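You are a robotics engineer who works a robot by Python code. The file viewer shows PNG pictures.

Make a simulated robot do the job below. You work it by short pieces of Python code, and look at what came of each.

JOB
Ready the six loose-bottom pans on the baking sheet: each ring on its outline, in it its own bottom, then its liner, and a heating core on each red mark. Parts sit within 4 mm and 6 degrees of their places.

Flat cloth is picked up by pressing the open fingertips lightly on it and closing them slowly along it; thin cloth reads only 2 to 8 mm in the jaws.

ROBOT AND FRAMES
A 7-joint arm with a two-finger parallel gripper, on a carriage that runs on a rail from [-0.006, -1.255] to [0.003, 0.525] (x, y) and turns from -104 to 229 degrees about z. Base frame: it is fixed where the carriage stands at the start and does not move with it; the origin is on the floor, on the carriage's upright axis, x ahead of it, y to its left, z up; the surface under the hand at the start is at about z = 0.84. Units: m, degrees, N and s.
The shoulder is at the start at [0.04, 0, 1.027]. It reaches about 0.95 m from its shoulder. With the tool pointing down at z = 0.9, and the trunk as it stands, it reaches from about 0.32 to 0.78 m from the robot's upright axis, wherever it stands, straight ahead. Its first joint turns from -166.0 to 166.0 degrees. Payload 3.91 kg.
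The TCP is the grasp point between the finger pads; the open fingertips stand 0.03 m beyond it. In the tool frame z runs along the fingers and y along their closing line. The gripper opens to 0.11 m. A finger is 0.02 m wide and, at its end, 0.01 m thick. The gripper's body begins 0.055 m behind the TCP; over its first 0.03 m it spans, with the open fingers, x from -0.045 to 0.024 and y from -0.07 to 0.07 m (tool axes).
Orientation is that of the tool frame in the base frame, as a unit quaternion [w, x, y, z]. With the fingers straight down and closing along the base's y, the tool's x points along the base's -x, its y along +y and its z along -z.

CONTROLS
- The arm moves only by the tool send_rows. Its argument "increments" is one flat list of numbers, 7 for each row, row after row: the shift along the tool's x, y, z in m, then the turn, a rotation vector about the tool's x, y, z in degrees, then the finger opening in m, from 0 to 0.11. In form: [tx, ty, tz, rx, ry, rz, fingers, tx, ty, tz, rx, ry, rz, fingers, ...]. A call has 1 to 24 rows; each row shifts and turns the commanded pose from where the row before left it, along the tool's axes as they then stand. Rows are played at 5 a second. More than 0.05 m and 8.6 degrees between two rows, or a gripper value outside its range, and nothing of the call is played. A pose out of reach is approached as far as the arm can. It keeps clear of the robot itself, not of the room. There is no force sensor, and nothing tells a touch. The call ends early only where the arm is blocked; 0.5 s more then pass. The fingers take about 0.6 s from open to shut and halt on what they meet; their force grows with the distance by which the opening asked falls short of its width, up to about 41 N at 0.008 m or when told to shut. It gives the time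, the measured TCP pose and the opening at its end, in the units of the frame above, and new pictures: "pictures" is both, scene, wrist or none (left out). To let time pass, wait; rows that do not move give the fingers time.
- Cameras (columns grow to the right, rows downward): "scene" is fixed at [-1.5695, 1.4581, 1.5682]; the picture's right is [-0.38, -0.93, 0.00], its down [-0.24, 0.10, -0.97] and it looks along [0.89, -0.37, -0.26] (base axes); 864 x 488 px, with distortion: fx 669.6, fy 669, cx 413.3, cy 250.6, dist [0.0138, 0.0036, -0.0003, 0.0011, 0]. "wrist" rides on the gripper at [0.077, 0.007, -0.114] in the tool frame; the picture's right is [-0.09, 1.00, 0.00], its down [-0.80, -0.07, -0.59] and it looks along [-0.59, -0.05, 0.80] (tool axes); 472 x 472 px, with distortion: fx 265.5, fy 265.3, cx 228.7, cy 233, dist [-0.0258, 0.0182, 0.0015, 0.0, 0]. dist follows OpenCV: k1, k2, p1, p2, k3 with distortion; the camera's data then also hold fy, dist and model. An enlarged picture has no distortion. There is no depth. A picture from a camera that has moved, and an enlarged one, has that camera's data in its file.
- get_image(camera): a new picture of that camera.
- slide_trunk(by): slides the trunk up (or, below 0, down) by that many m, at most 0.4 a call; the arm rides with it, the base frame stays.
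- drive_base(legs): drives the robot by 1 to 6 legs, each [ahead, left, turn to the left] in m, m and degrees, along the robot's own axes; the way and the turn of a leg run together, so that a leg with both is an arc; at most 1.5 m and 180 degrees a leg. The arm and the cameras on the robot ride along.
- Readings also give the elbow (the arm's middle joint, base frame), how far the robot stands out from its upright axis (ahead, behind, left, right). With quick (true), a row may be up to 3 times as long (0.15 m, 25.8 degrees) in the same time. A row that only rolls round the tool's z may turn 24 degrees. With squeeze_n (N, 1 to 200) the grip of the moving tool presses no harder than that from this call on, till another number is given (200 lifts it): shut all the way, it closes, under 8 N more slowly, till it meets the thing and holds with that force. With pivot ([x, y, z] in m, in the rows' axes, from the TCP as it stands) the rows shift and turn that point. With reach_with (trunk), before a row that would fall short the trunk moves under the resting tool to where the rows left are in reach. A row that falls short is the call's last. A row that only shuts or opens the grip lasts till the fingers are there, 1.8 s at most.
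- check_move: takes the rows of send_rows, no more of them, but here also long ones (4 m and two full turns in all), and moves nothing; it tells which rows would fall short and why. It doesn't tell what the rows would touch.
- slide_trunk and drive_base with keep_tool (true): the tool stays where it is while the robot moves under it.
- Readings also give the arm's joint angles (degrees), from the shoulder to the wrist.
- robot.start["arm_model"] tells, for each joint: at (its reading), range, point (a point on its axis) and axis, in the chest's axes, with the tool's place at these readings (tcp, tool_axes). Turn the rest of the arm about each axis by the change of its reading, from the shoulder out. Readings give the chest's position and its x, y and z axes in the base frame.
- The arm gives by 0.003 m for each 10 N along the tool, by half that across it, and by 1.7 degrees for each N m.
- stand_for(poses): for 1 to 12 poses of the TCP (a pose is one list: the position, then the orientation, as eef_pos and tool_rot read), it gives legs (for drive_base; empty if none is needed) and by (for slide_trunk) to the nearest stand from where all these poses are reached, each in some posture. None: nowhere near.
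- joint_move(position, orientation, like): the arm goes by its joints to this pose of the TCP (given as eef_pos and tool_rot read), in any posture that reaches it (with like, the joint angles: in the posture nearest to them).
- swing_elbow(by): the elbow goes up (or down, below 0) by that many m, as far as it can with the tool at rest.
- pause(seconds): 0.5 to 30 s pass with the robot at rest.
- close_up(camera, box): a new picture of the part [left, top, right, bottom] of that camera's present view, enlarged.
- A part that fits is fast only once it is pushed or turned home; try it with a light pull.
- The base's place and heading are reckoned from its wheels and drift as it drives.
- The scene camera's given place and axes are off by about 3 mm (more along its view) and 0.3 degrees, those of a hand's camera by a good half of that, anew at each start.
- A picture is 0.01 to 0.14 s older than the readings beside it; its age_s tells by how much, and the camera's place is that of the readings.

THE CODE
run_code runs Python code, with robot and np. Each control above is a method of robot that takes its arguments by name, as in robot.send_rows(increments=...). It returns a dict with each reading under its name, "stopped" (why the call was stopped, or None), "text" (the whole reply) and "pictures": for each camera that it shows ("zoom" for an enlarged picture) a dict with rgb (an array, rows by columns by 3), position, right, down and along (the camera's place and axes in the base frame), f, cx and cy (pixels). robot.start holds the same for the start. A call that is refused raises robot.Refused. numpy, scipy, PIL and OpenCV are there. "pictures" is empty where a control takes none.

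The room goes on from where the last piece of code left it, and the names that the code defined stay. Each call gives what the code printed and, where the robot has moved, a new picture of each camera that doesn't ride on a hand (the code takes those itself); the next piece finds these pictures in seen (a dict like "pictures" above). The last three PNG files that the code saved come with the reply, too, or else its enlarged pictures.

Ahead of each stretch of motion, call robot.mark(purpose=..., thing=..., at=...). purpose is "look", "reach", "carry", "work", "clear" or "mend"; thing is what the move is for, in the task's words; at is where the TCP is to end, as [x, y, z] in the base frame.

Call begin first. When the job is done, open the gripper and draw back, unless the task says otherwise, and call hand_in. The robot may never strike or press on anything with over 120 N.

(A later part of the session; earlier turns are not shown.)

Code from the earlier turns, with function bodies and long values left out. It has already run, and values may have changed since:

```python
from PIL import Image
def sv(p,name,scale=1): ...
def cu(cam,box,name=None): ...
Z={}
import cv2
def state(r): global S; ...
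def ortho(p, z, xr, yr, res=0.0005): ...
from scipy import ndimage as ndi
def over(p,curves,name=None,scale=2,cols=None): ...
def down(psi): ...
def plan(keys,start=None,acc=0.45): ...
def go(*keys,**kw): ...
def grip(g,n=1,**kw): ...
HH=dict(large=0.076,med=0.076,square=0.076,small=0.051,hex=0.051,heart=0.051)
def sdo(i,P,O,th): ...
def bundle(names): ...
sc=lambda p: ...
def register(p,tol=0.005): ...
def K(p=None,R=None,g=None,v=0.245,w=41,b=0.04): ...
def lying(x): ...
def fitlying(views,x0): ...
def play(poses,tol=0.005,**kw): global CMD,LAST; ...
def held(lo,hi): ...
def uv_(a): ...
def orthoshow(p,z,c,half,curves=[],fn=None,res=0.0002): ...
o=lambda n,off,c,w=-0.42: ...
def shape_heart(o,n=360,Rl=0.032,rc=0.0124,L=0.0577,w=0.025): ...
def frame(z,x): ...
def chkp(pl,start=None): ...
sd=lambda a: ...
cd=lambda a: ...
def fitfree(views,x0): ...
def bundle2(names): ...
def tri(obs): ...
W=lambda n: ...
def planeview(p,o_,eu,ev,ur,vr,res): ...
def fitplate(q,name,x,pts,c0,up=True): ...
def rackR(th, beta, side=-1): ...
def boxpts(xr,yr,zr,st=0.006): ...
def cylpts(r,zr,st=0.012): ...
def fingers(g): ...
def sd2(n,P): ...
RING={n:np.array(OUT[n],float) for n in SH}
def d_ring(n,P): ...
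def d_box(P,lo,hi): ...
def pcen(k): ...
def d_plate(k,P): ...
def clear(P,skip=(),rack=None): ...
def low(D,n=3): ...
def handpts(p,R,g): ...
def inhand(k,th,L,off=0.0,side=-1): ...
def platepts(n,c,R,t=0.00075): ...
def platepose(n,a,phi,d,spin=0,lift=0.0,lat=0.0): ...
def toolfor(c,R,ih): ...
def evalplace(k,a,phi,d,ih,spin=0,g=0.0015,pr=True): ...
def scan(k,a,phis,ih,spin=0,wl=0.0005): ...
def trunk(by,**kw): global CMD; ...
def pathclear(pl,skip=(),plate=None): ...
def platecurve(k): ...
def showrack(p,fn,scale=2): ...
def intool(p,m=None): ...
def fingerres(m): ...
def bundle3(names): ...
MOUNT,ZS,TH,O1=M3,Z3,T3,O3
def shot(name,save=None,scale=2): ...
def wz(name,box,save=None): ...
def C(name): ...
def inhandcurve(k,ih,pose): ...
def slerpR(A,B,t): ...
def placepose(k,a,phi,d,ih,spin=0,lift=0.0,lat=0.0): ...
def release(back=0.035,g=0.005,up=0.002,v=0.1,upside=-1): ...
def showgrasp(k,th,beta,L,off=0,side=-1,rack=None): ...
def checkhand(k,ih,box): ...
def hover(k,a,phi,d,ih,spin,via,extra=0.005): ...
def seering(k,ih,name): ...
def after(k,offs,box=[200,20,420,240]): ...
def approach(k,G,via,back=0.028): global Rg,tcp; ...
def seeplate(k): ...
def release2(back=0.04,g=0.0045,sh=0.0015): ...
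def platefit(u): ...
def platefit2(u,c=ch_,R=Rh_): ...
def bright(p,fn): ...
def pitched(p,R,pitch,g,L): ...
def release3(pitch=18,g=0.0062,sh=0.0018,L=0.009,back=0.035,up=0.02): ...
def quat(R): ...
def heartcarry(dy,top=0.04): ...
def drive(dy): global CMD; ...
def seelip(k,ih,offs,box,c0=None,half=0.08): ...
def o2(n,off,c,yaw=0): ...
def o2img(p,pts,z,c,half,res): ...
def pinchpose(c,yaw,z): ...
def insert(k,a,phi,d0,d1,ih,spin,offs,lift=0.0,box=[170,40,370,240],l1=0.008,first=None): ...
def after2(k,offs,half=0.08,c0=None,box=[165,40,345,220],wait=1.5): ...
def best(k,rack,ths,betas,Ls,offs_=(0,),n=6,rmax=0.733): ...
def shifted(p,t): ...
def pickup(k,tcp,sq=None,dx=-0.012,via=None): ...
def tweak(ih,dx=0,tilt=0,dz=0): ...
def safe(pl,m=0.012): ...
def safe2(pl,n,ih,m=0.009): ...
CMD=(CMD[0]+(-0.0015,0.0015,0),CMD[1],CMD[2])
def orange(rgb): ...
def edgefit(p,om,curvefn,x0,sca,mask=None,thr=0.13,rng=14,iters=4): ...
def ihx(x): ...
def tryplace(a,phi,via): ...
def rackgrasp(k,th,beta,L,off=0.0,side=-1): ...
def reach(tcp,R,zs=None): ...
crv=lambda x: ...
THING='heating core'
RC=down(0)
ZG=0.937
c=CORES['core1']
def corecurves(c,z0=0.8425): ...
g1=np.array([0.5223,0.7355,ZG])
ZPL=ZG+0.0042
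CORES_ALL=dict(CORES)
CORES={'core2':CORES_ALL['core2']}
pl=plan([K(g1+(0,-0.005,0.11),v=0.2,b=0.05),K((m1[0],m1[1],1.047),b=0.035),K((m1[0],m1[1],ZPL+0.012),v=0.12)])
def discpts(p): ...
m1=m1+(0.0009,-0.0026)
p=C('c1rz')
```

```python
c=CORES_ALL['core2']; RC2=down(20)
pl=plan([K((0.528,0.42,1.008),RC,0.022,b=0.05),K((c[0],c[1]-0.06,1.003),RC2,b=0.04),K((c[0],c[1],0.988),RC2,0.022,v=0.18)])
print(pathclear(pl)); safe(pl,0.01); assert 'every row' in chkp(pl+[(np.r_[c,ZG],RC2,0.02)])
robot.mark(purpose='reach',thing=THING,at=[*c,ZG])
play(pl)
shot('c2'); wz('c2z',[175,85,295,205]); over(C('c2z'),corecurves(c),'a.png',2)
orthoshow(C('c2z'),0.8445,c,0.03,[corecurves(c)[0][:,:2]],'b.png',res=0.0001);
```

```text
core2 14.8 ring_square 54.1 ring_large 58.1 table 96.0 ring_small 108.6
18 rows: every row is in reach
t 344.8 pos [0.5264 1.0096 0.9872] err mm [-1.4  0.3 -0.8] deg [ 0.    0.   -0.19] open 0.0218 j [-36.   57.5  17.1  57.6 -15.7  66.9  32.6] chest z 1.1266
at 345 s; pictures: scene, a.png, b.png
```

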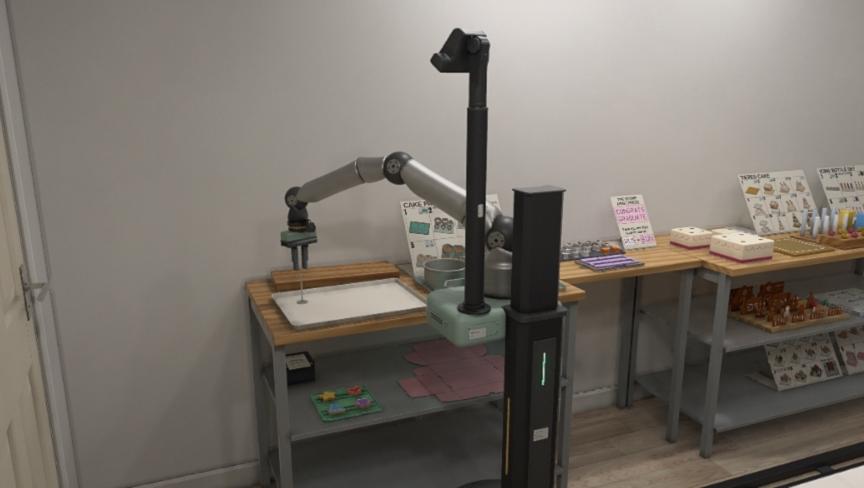

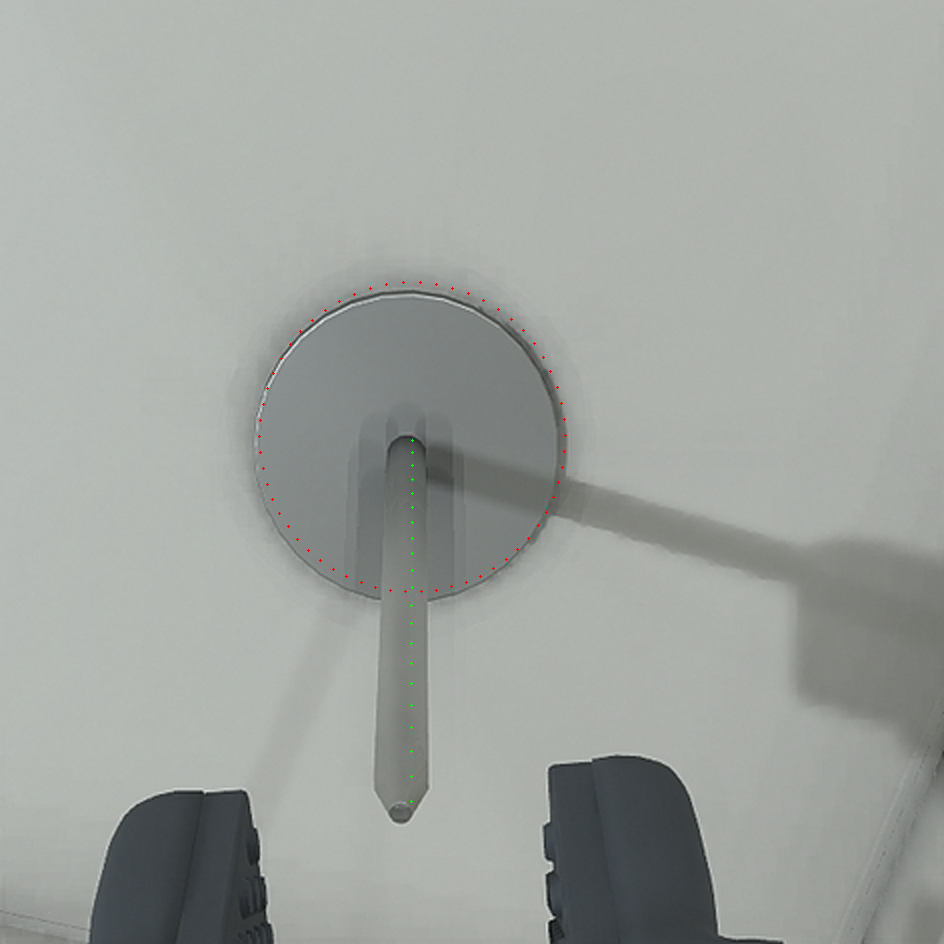

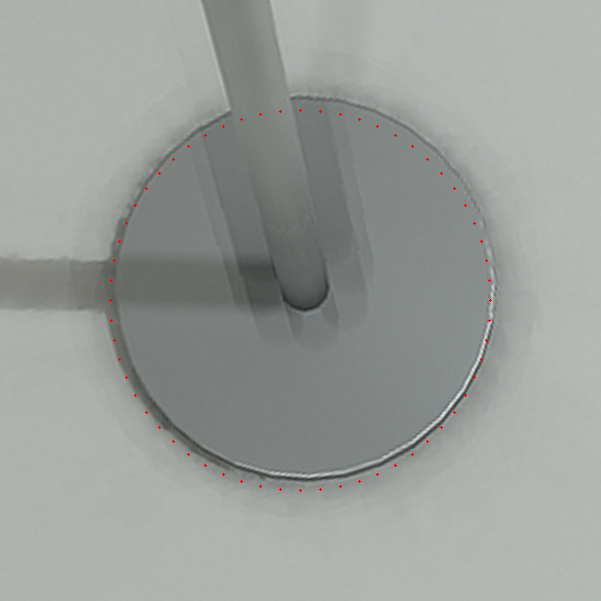

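```python
g2=np.array([c[0]+0.0014,c[1]-0.0005,ZG])
go(K(g2+(0,0,0.02),RC2,0.018,v=0.12,b=0.005),K(g2,RC2,0.012,v=0.06)); grip(0.0); held(0.002,0.006)
m2=np.array([0.5165,0.4885]); CORES={'core1':m1}
robot.mark(purpose='carry',thing=THING,at=[*m2,ZPL])
pl=plan([K(g2+(0,-0.01,0.075),v=0.2,b=0.04),K((0.519,0.66,1.047),down(4),b=0.06),K((m2[0],m2[1],1.047),RC,b=0.035),K((m2[0],m2[1],ZPL+0.012),v=0.12)])
mn=min(min(v for n,v in clear(discpts(q[0])).items() if n.startswith('ring')) for q in pl); print(mn,pathclear(pl)); assert 'every row' in chkp(pl) and mn>0.015
play(pl); held(0.002,0.006)
shot('c2h'); wz('c2hz',[160,90,300,230]); p=C('c2hz'); over(p,corecurves(m2,CMD[0][2]-(ZG-0.8425)),'a.png',2)
orthoshow(p,ZS+0.0055,m2,0.04,[],'b.png',res=0.0001);
```

```text
t 346.1 pos [0.5274 1.0096 0.9371] err mm [-1.8  0.8  0.1] deg [-0.13  0.09 -0.3 ] open 0.0121 j [-36.2  61.3  16.3  58.4 -16.1  62.3  32.8] chest z 1.1266 
t 346.6 pos [0.5271 1.0095 0.9368] err mm [-2.1  0.7 -0.2] deg [-0.13  0.09 -0.3 ] open 0.0037 j [-36.2  61.3  16.3  58.5 -16.1  62.3  32.8] chest z 1.1265 
0.03404895867586928 table 59.6 ring_large 60.5 ring_square 84.7 ring_hex 95.9 card 117.5
17 rows: every row is in reach
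t 350.4 pos [0.5161 0.4893 0.9521] err mm [-0.4  0.8 -1.1] deg [-0.11 -0.23  0.11] open 0.0037 j [ 12.3  32.2   8.1 112.4  -7.6  35.7   1.3] chest z 1.1257
at 350 s; pictures: scene, a.png, b.png
```

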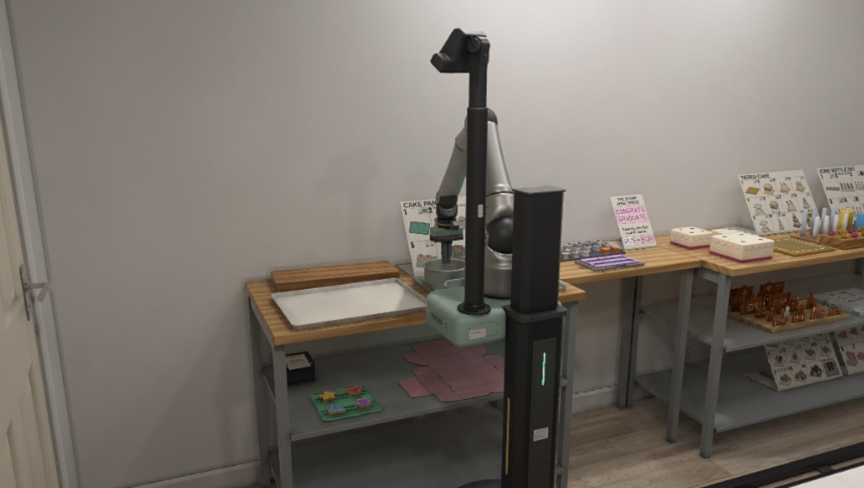

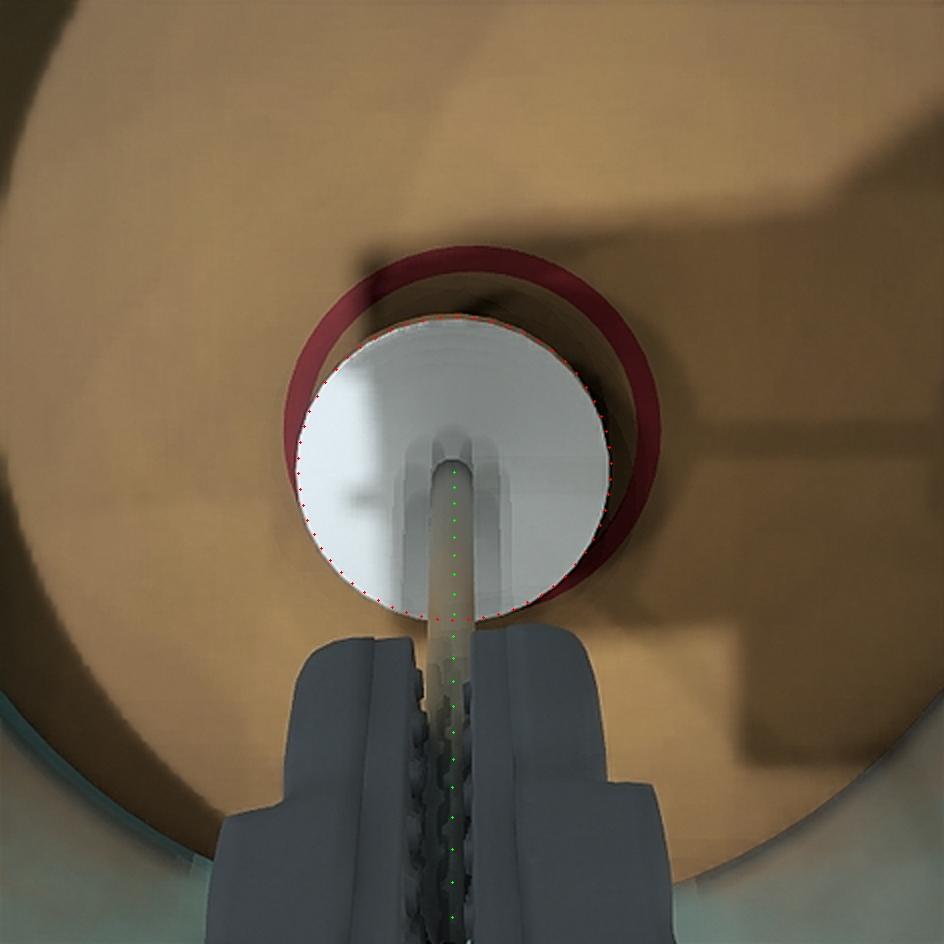

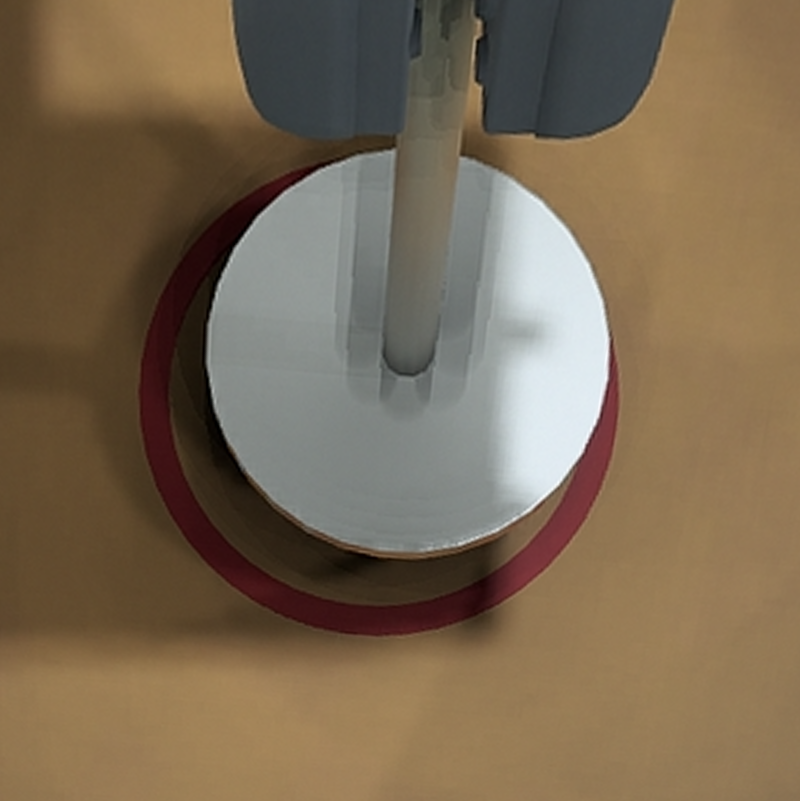

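```python
m2=m2+(-0.0006,0.0021)
go(K((*m2,ZPL+0.006),v=0.03,b=0.002),K((*m2,ZPL+0.0006),v=0.015))
robot.mark(purpose='clear',thing=THING,at=[*m2,0.998])
play([(CMD[0],CMD[1],g_) for g_ in (0.006,0.012,0.02)])
if S['open']<0.014: grip(0.02)
go(K((*m2,0.998),v=0.14))
shot('c2r'); wz('c2rz',[150,60,310,220]); p=C('c2rz'); over(p,corecurves(m2,ZS+0.0055),'a.png',2)
orthoshow(p,ZS+0.0055,m2,0.04,[],'b.png',res=0.0001); sv(C('c2r'),'c.png',2)
```

```text
t 351.4 pos [0.5159 0.4916 0.9432] err mm [0.  1.  1.4] deg [-0.11 -0.23  0.11] open 0.0037 j [ 11.8  33.4   7.9 112.6  -7.8  34.2   1.8] chest z 1.1257 
t 352.3 pos [0.5158 0.4915 0.9432] err mm [-0.1  0.9  1.4] deg [-0.11 -0.23  0.11] open 0.0205 j [ 11.8  33.4   7.9 112.6  -7.8  34.2   1.8] chest z 1.1257 
t 353.5 pos [0.5143 0.4901 0.9977] err mm [-1.6 -0.5 -0.3] deg [-0.11 -0.23  0.11] open 0.0205 j [ 12.8  27.2   8.9 111.6  -6.3  41.4   0.4] chest z 1.1257
at 354 s; pictures: scene, a.png, b.png, c.png
```

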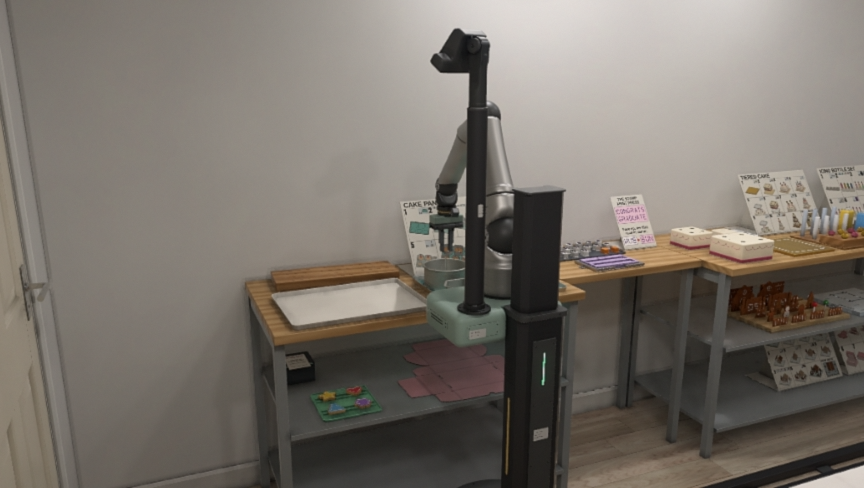

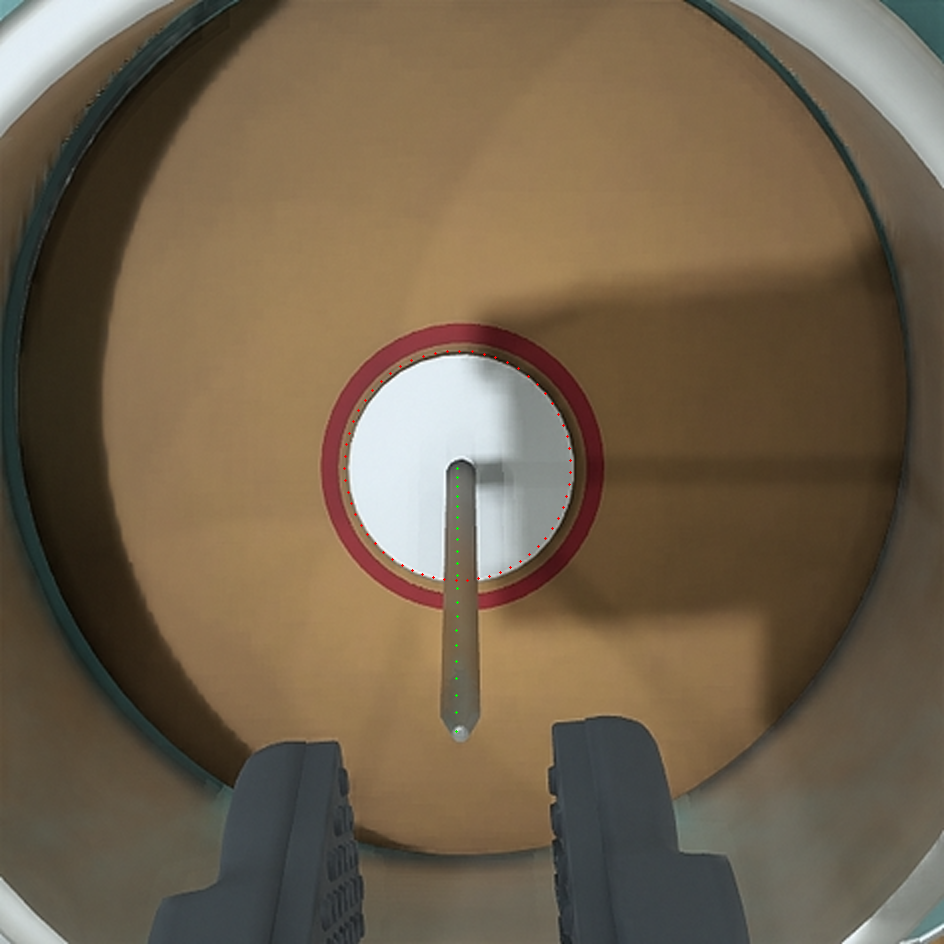

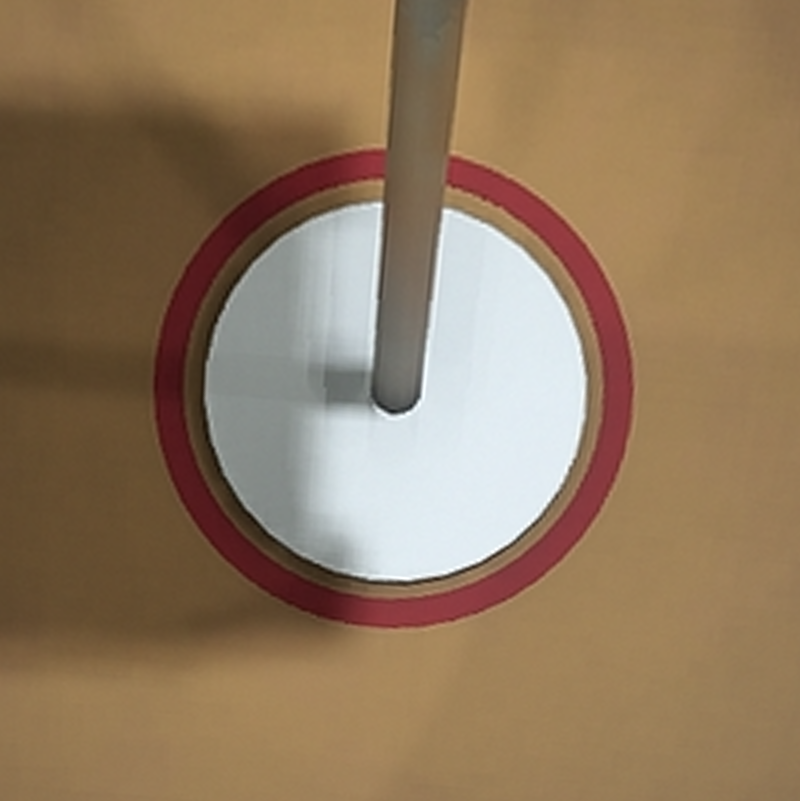

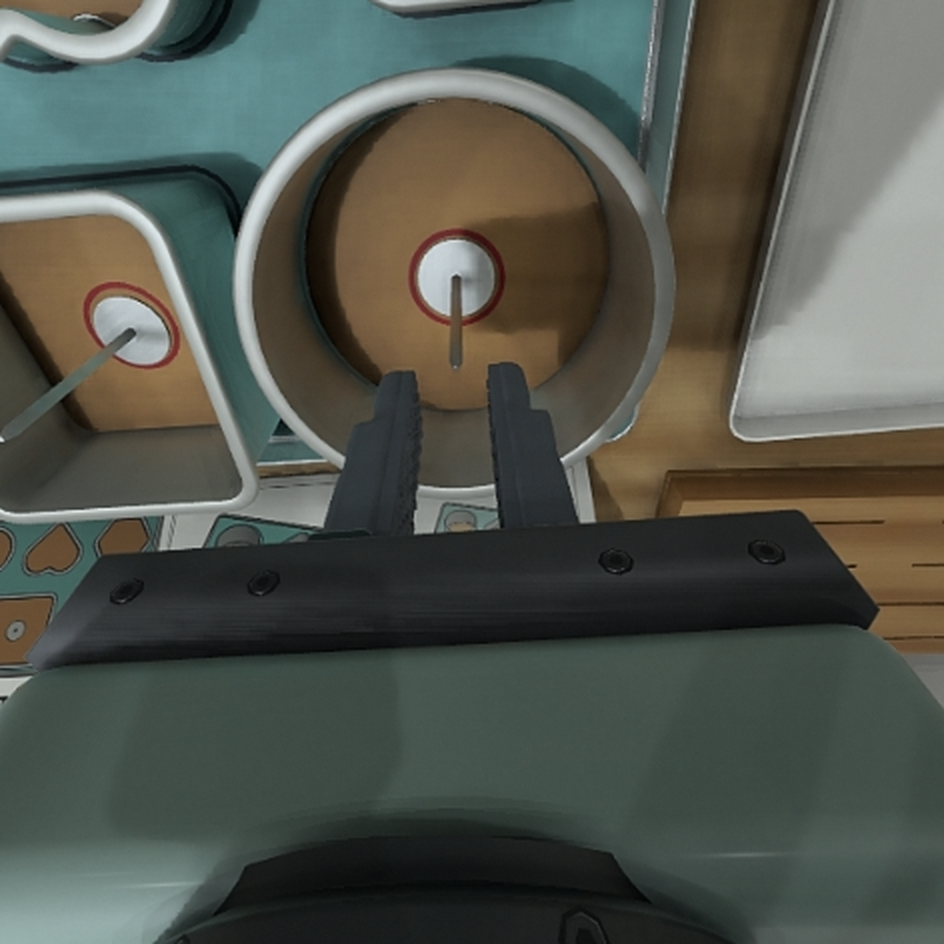

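```python
end=np.array([0.395,0.36,1.17])
pl=plan([K(CMD[0]+(-0.01,-0.005,0.06),g=0.05,b=0.04),K(end,RC,0.08)]); assert 'every row' in chkp(pl)
robot.mark(purpose='clear',thing=THING,at=list(end))
play(pl)
shot('fin'); sv(C('fin'),'a.png',2)
wz('finz1',[70,0,250,180]); sv(C('finz1'),'b.png',2)
wz('finz2',[210,0,390,180]); sv(C('finz2'),'c.png',2)
```

```text
8 rows: every row is in reach
t 355.7 pos [0.3939 0.3612 1.1697] err mm [-1.1  1.2 -0.3] deg [ 0.   -0.34  0.11] open 0.0794 j [ 29.2   2.    2.6 115.1   0.1  62.6 -26. ] chest z 1.1257
at 356 s; pictures: scene, a.png, b.png, c.png
```

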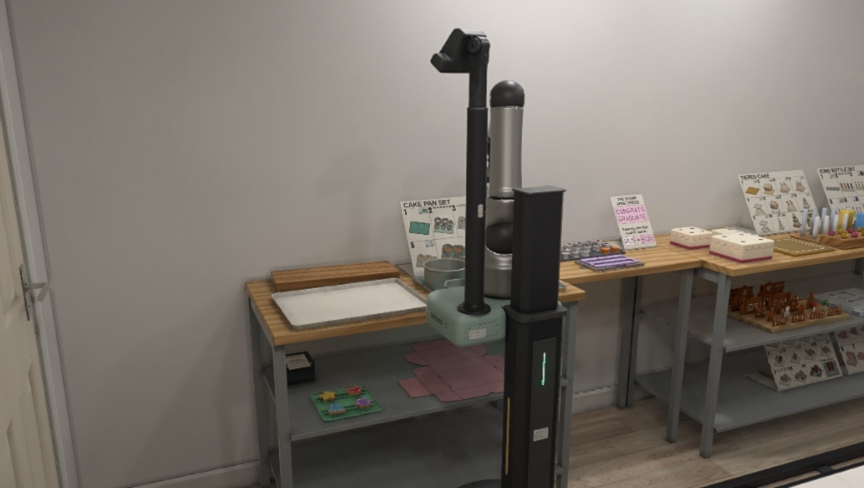

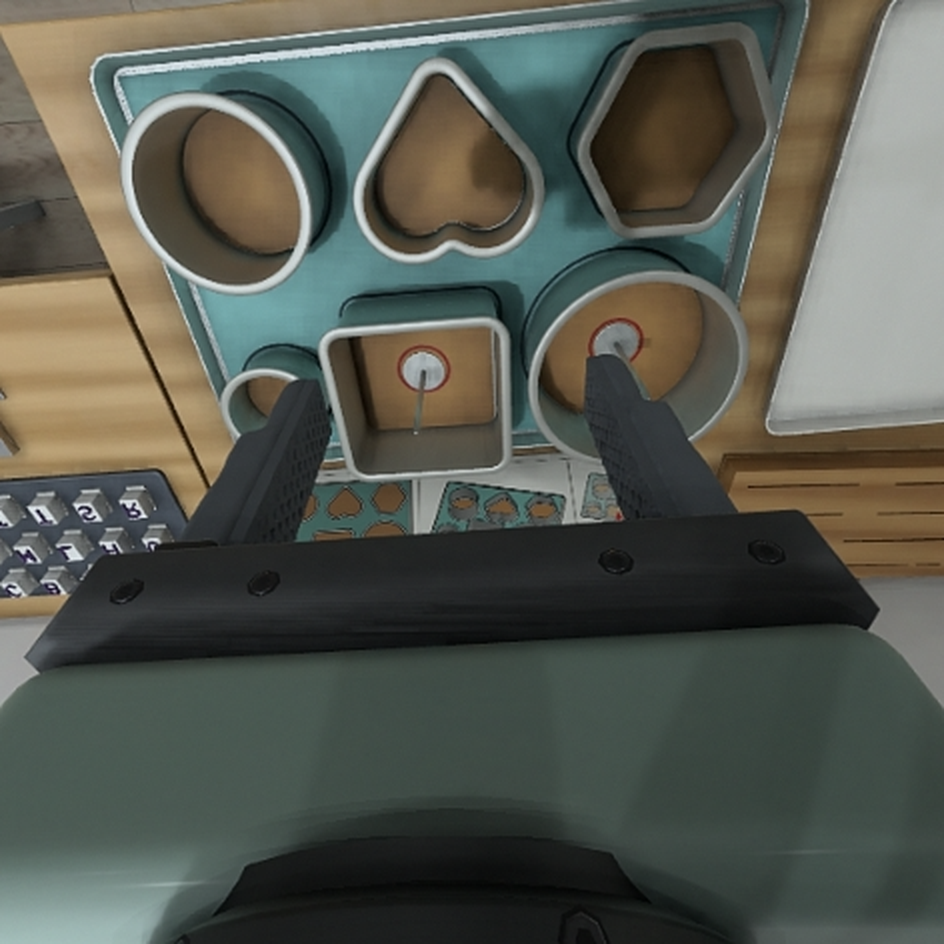

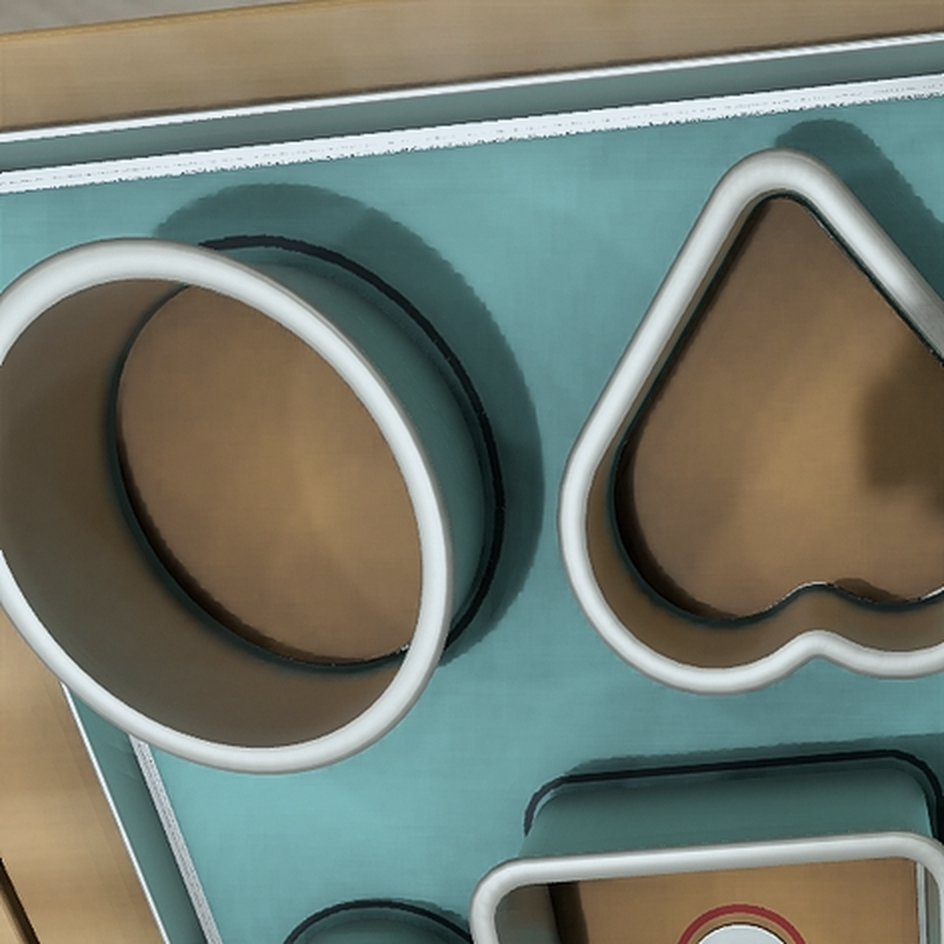

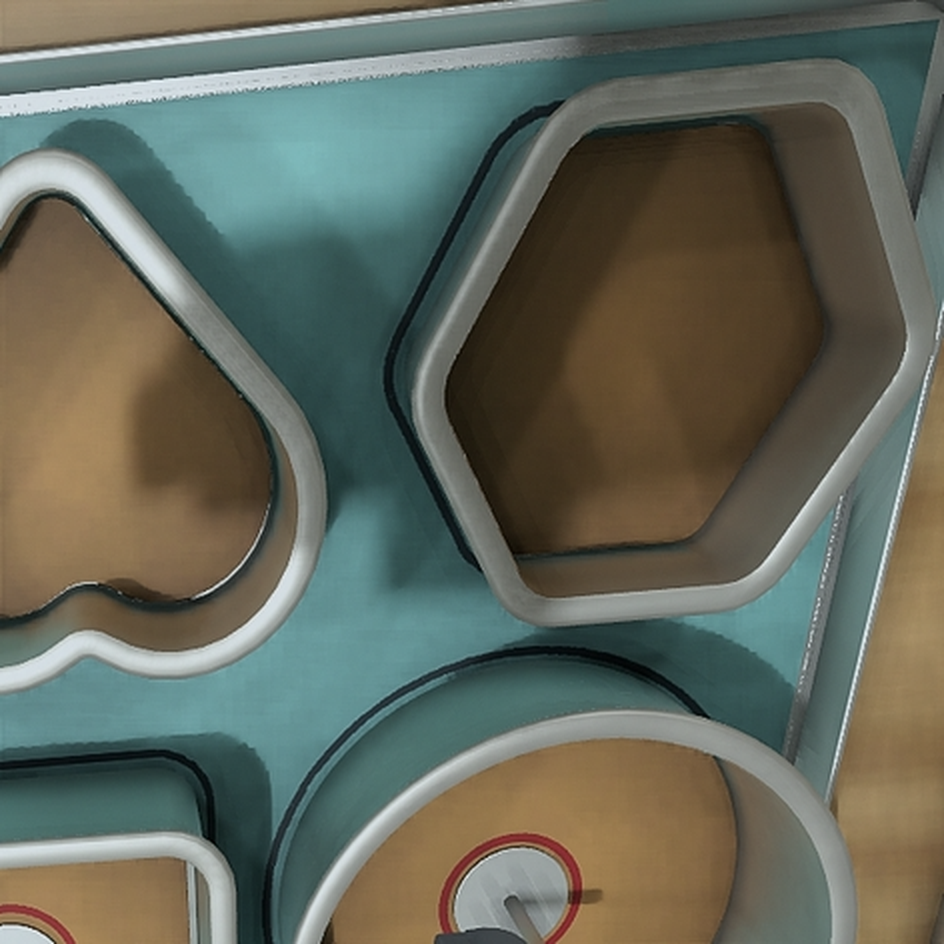

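```python
wz('finz',[50,0,400,260]); p=C('fin')
Zs=[C('finz1'),C('finz2')]; wz('finz3',[100,120,280,300]); wz('finz4',[220,100,400,280]); Zs+=[C('finz3'),C('finz4')]
xr,yr,res=(0.285,0.615),(0.13,0.59),0.00035
def mosaic(z):
    im=ortho(p,z,xr,yr,res)
    for q in Zs:
        m=ortho(q,z,xr,yr,res); k_=ndi.binary_erosion(m.sum(-1)>0,iterations=3); im[k_]=m[k_]
    return im
def draw(im,cv,col):
    for a in cv: cv2.circle(im,(int(round((yr[1]-a[1])/res)),int(round((xr[1]-a[0])/res))),1,col,-1)
OFF=np.array([0.0015,-0.0005])
im=mosaic(ZS)
for n in RING: draw(im,o2(n,0.005,RING[n]+OFF),(255,0,0))
Image.fromarray(im).save('a.png')
im=mosaic(ZS+0.0735); im2=mosaic(ZS+0.0485)
for n in RING:
    t=im if HH[n]>0.06 else im2
    draw(t,o2(n,0.0076,RING[n]+OFF),(255,0,0)); draw(t,o2(n,0.0008,RING[n]+OFF),(0,255,0))
Image.fromarray(im).save('b.png'); Image.fromarray(im2).save('c.png')
```

```text
at 356 s; pictures: a.png, b.png, c.png
```

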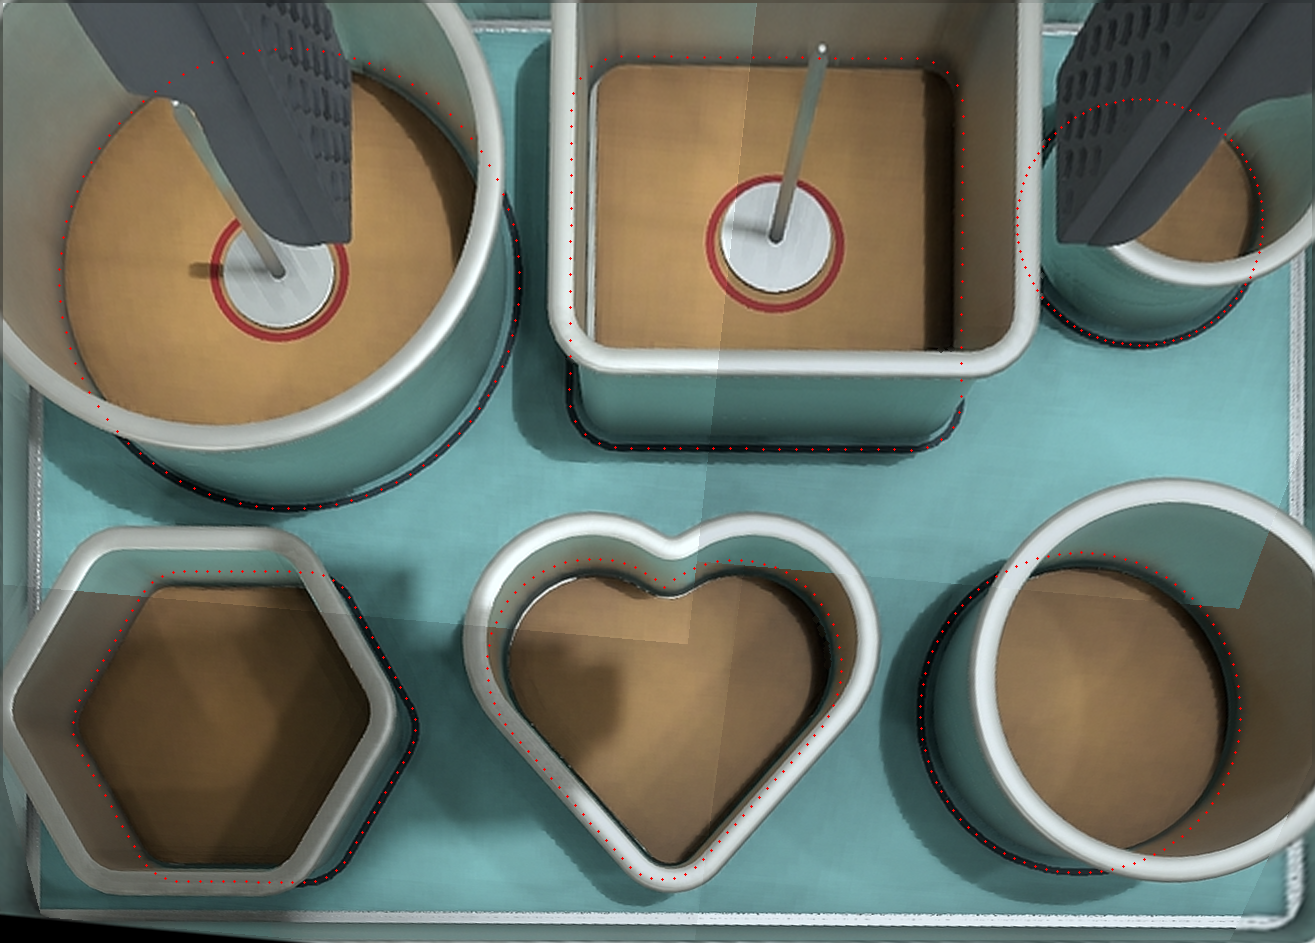

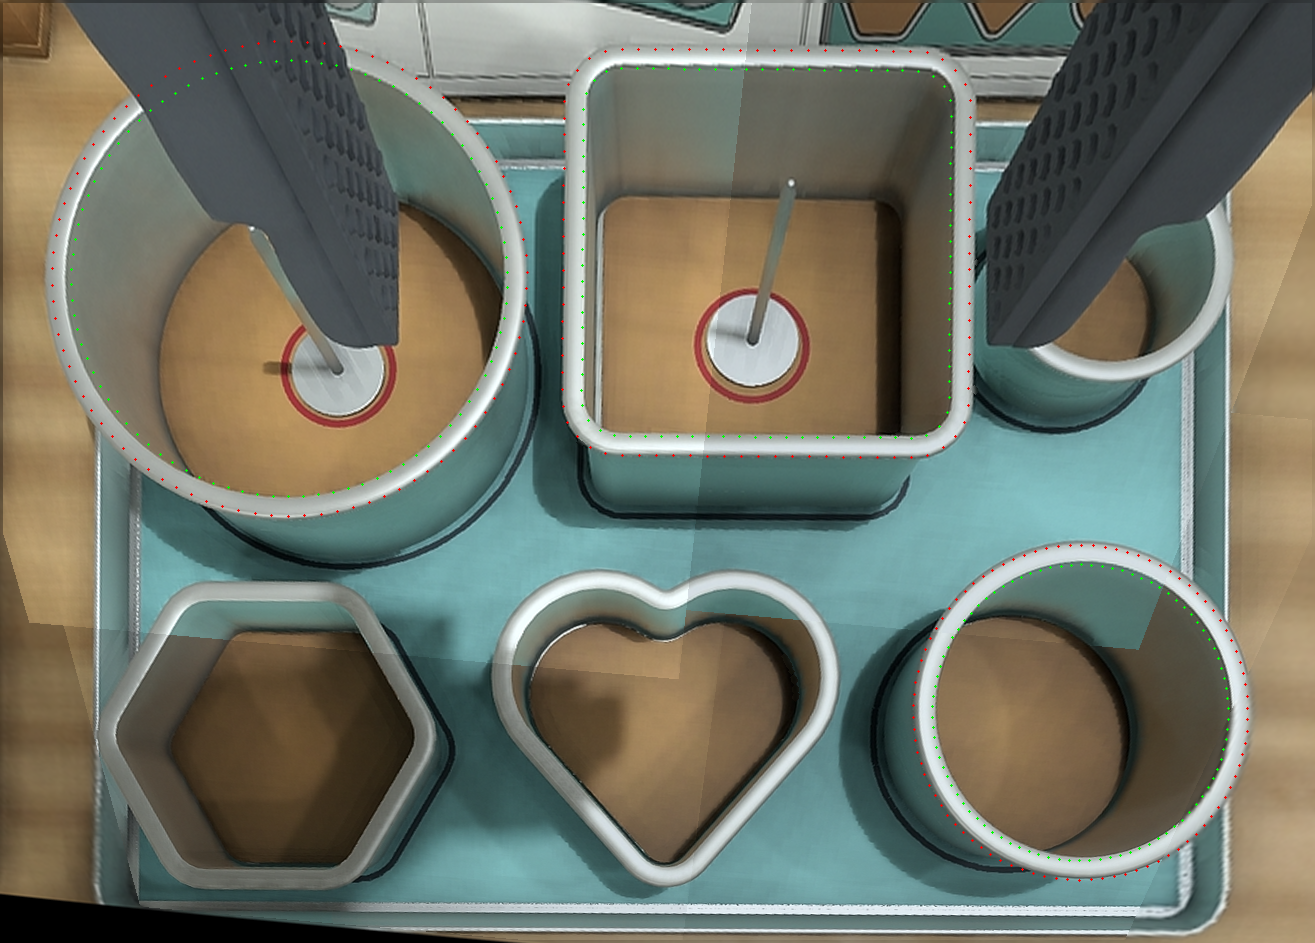

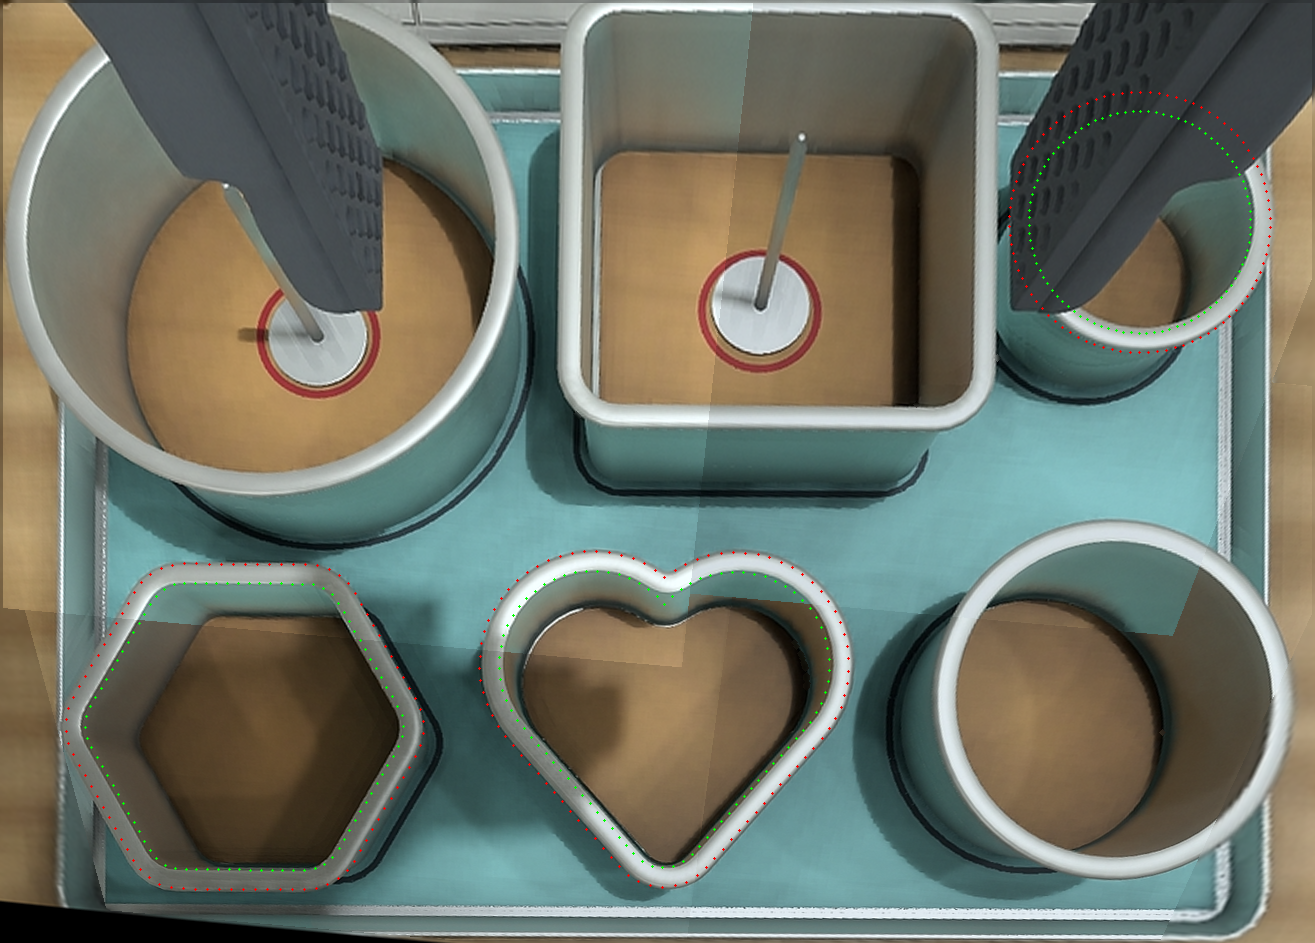

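Request:
hand_in()

```text
Handed in.
```

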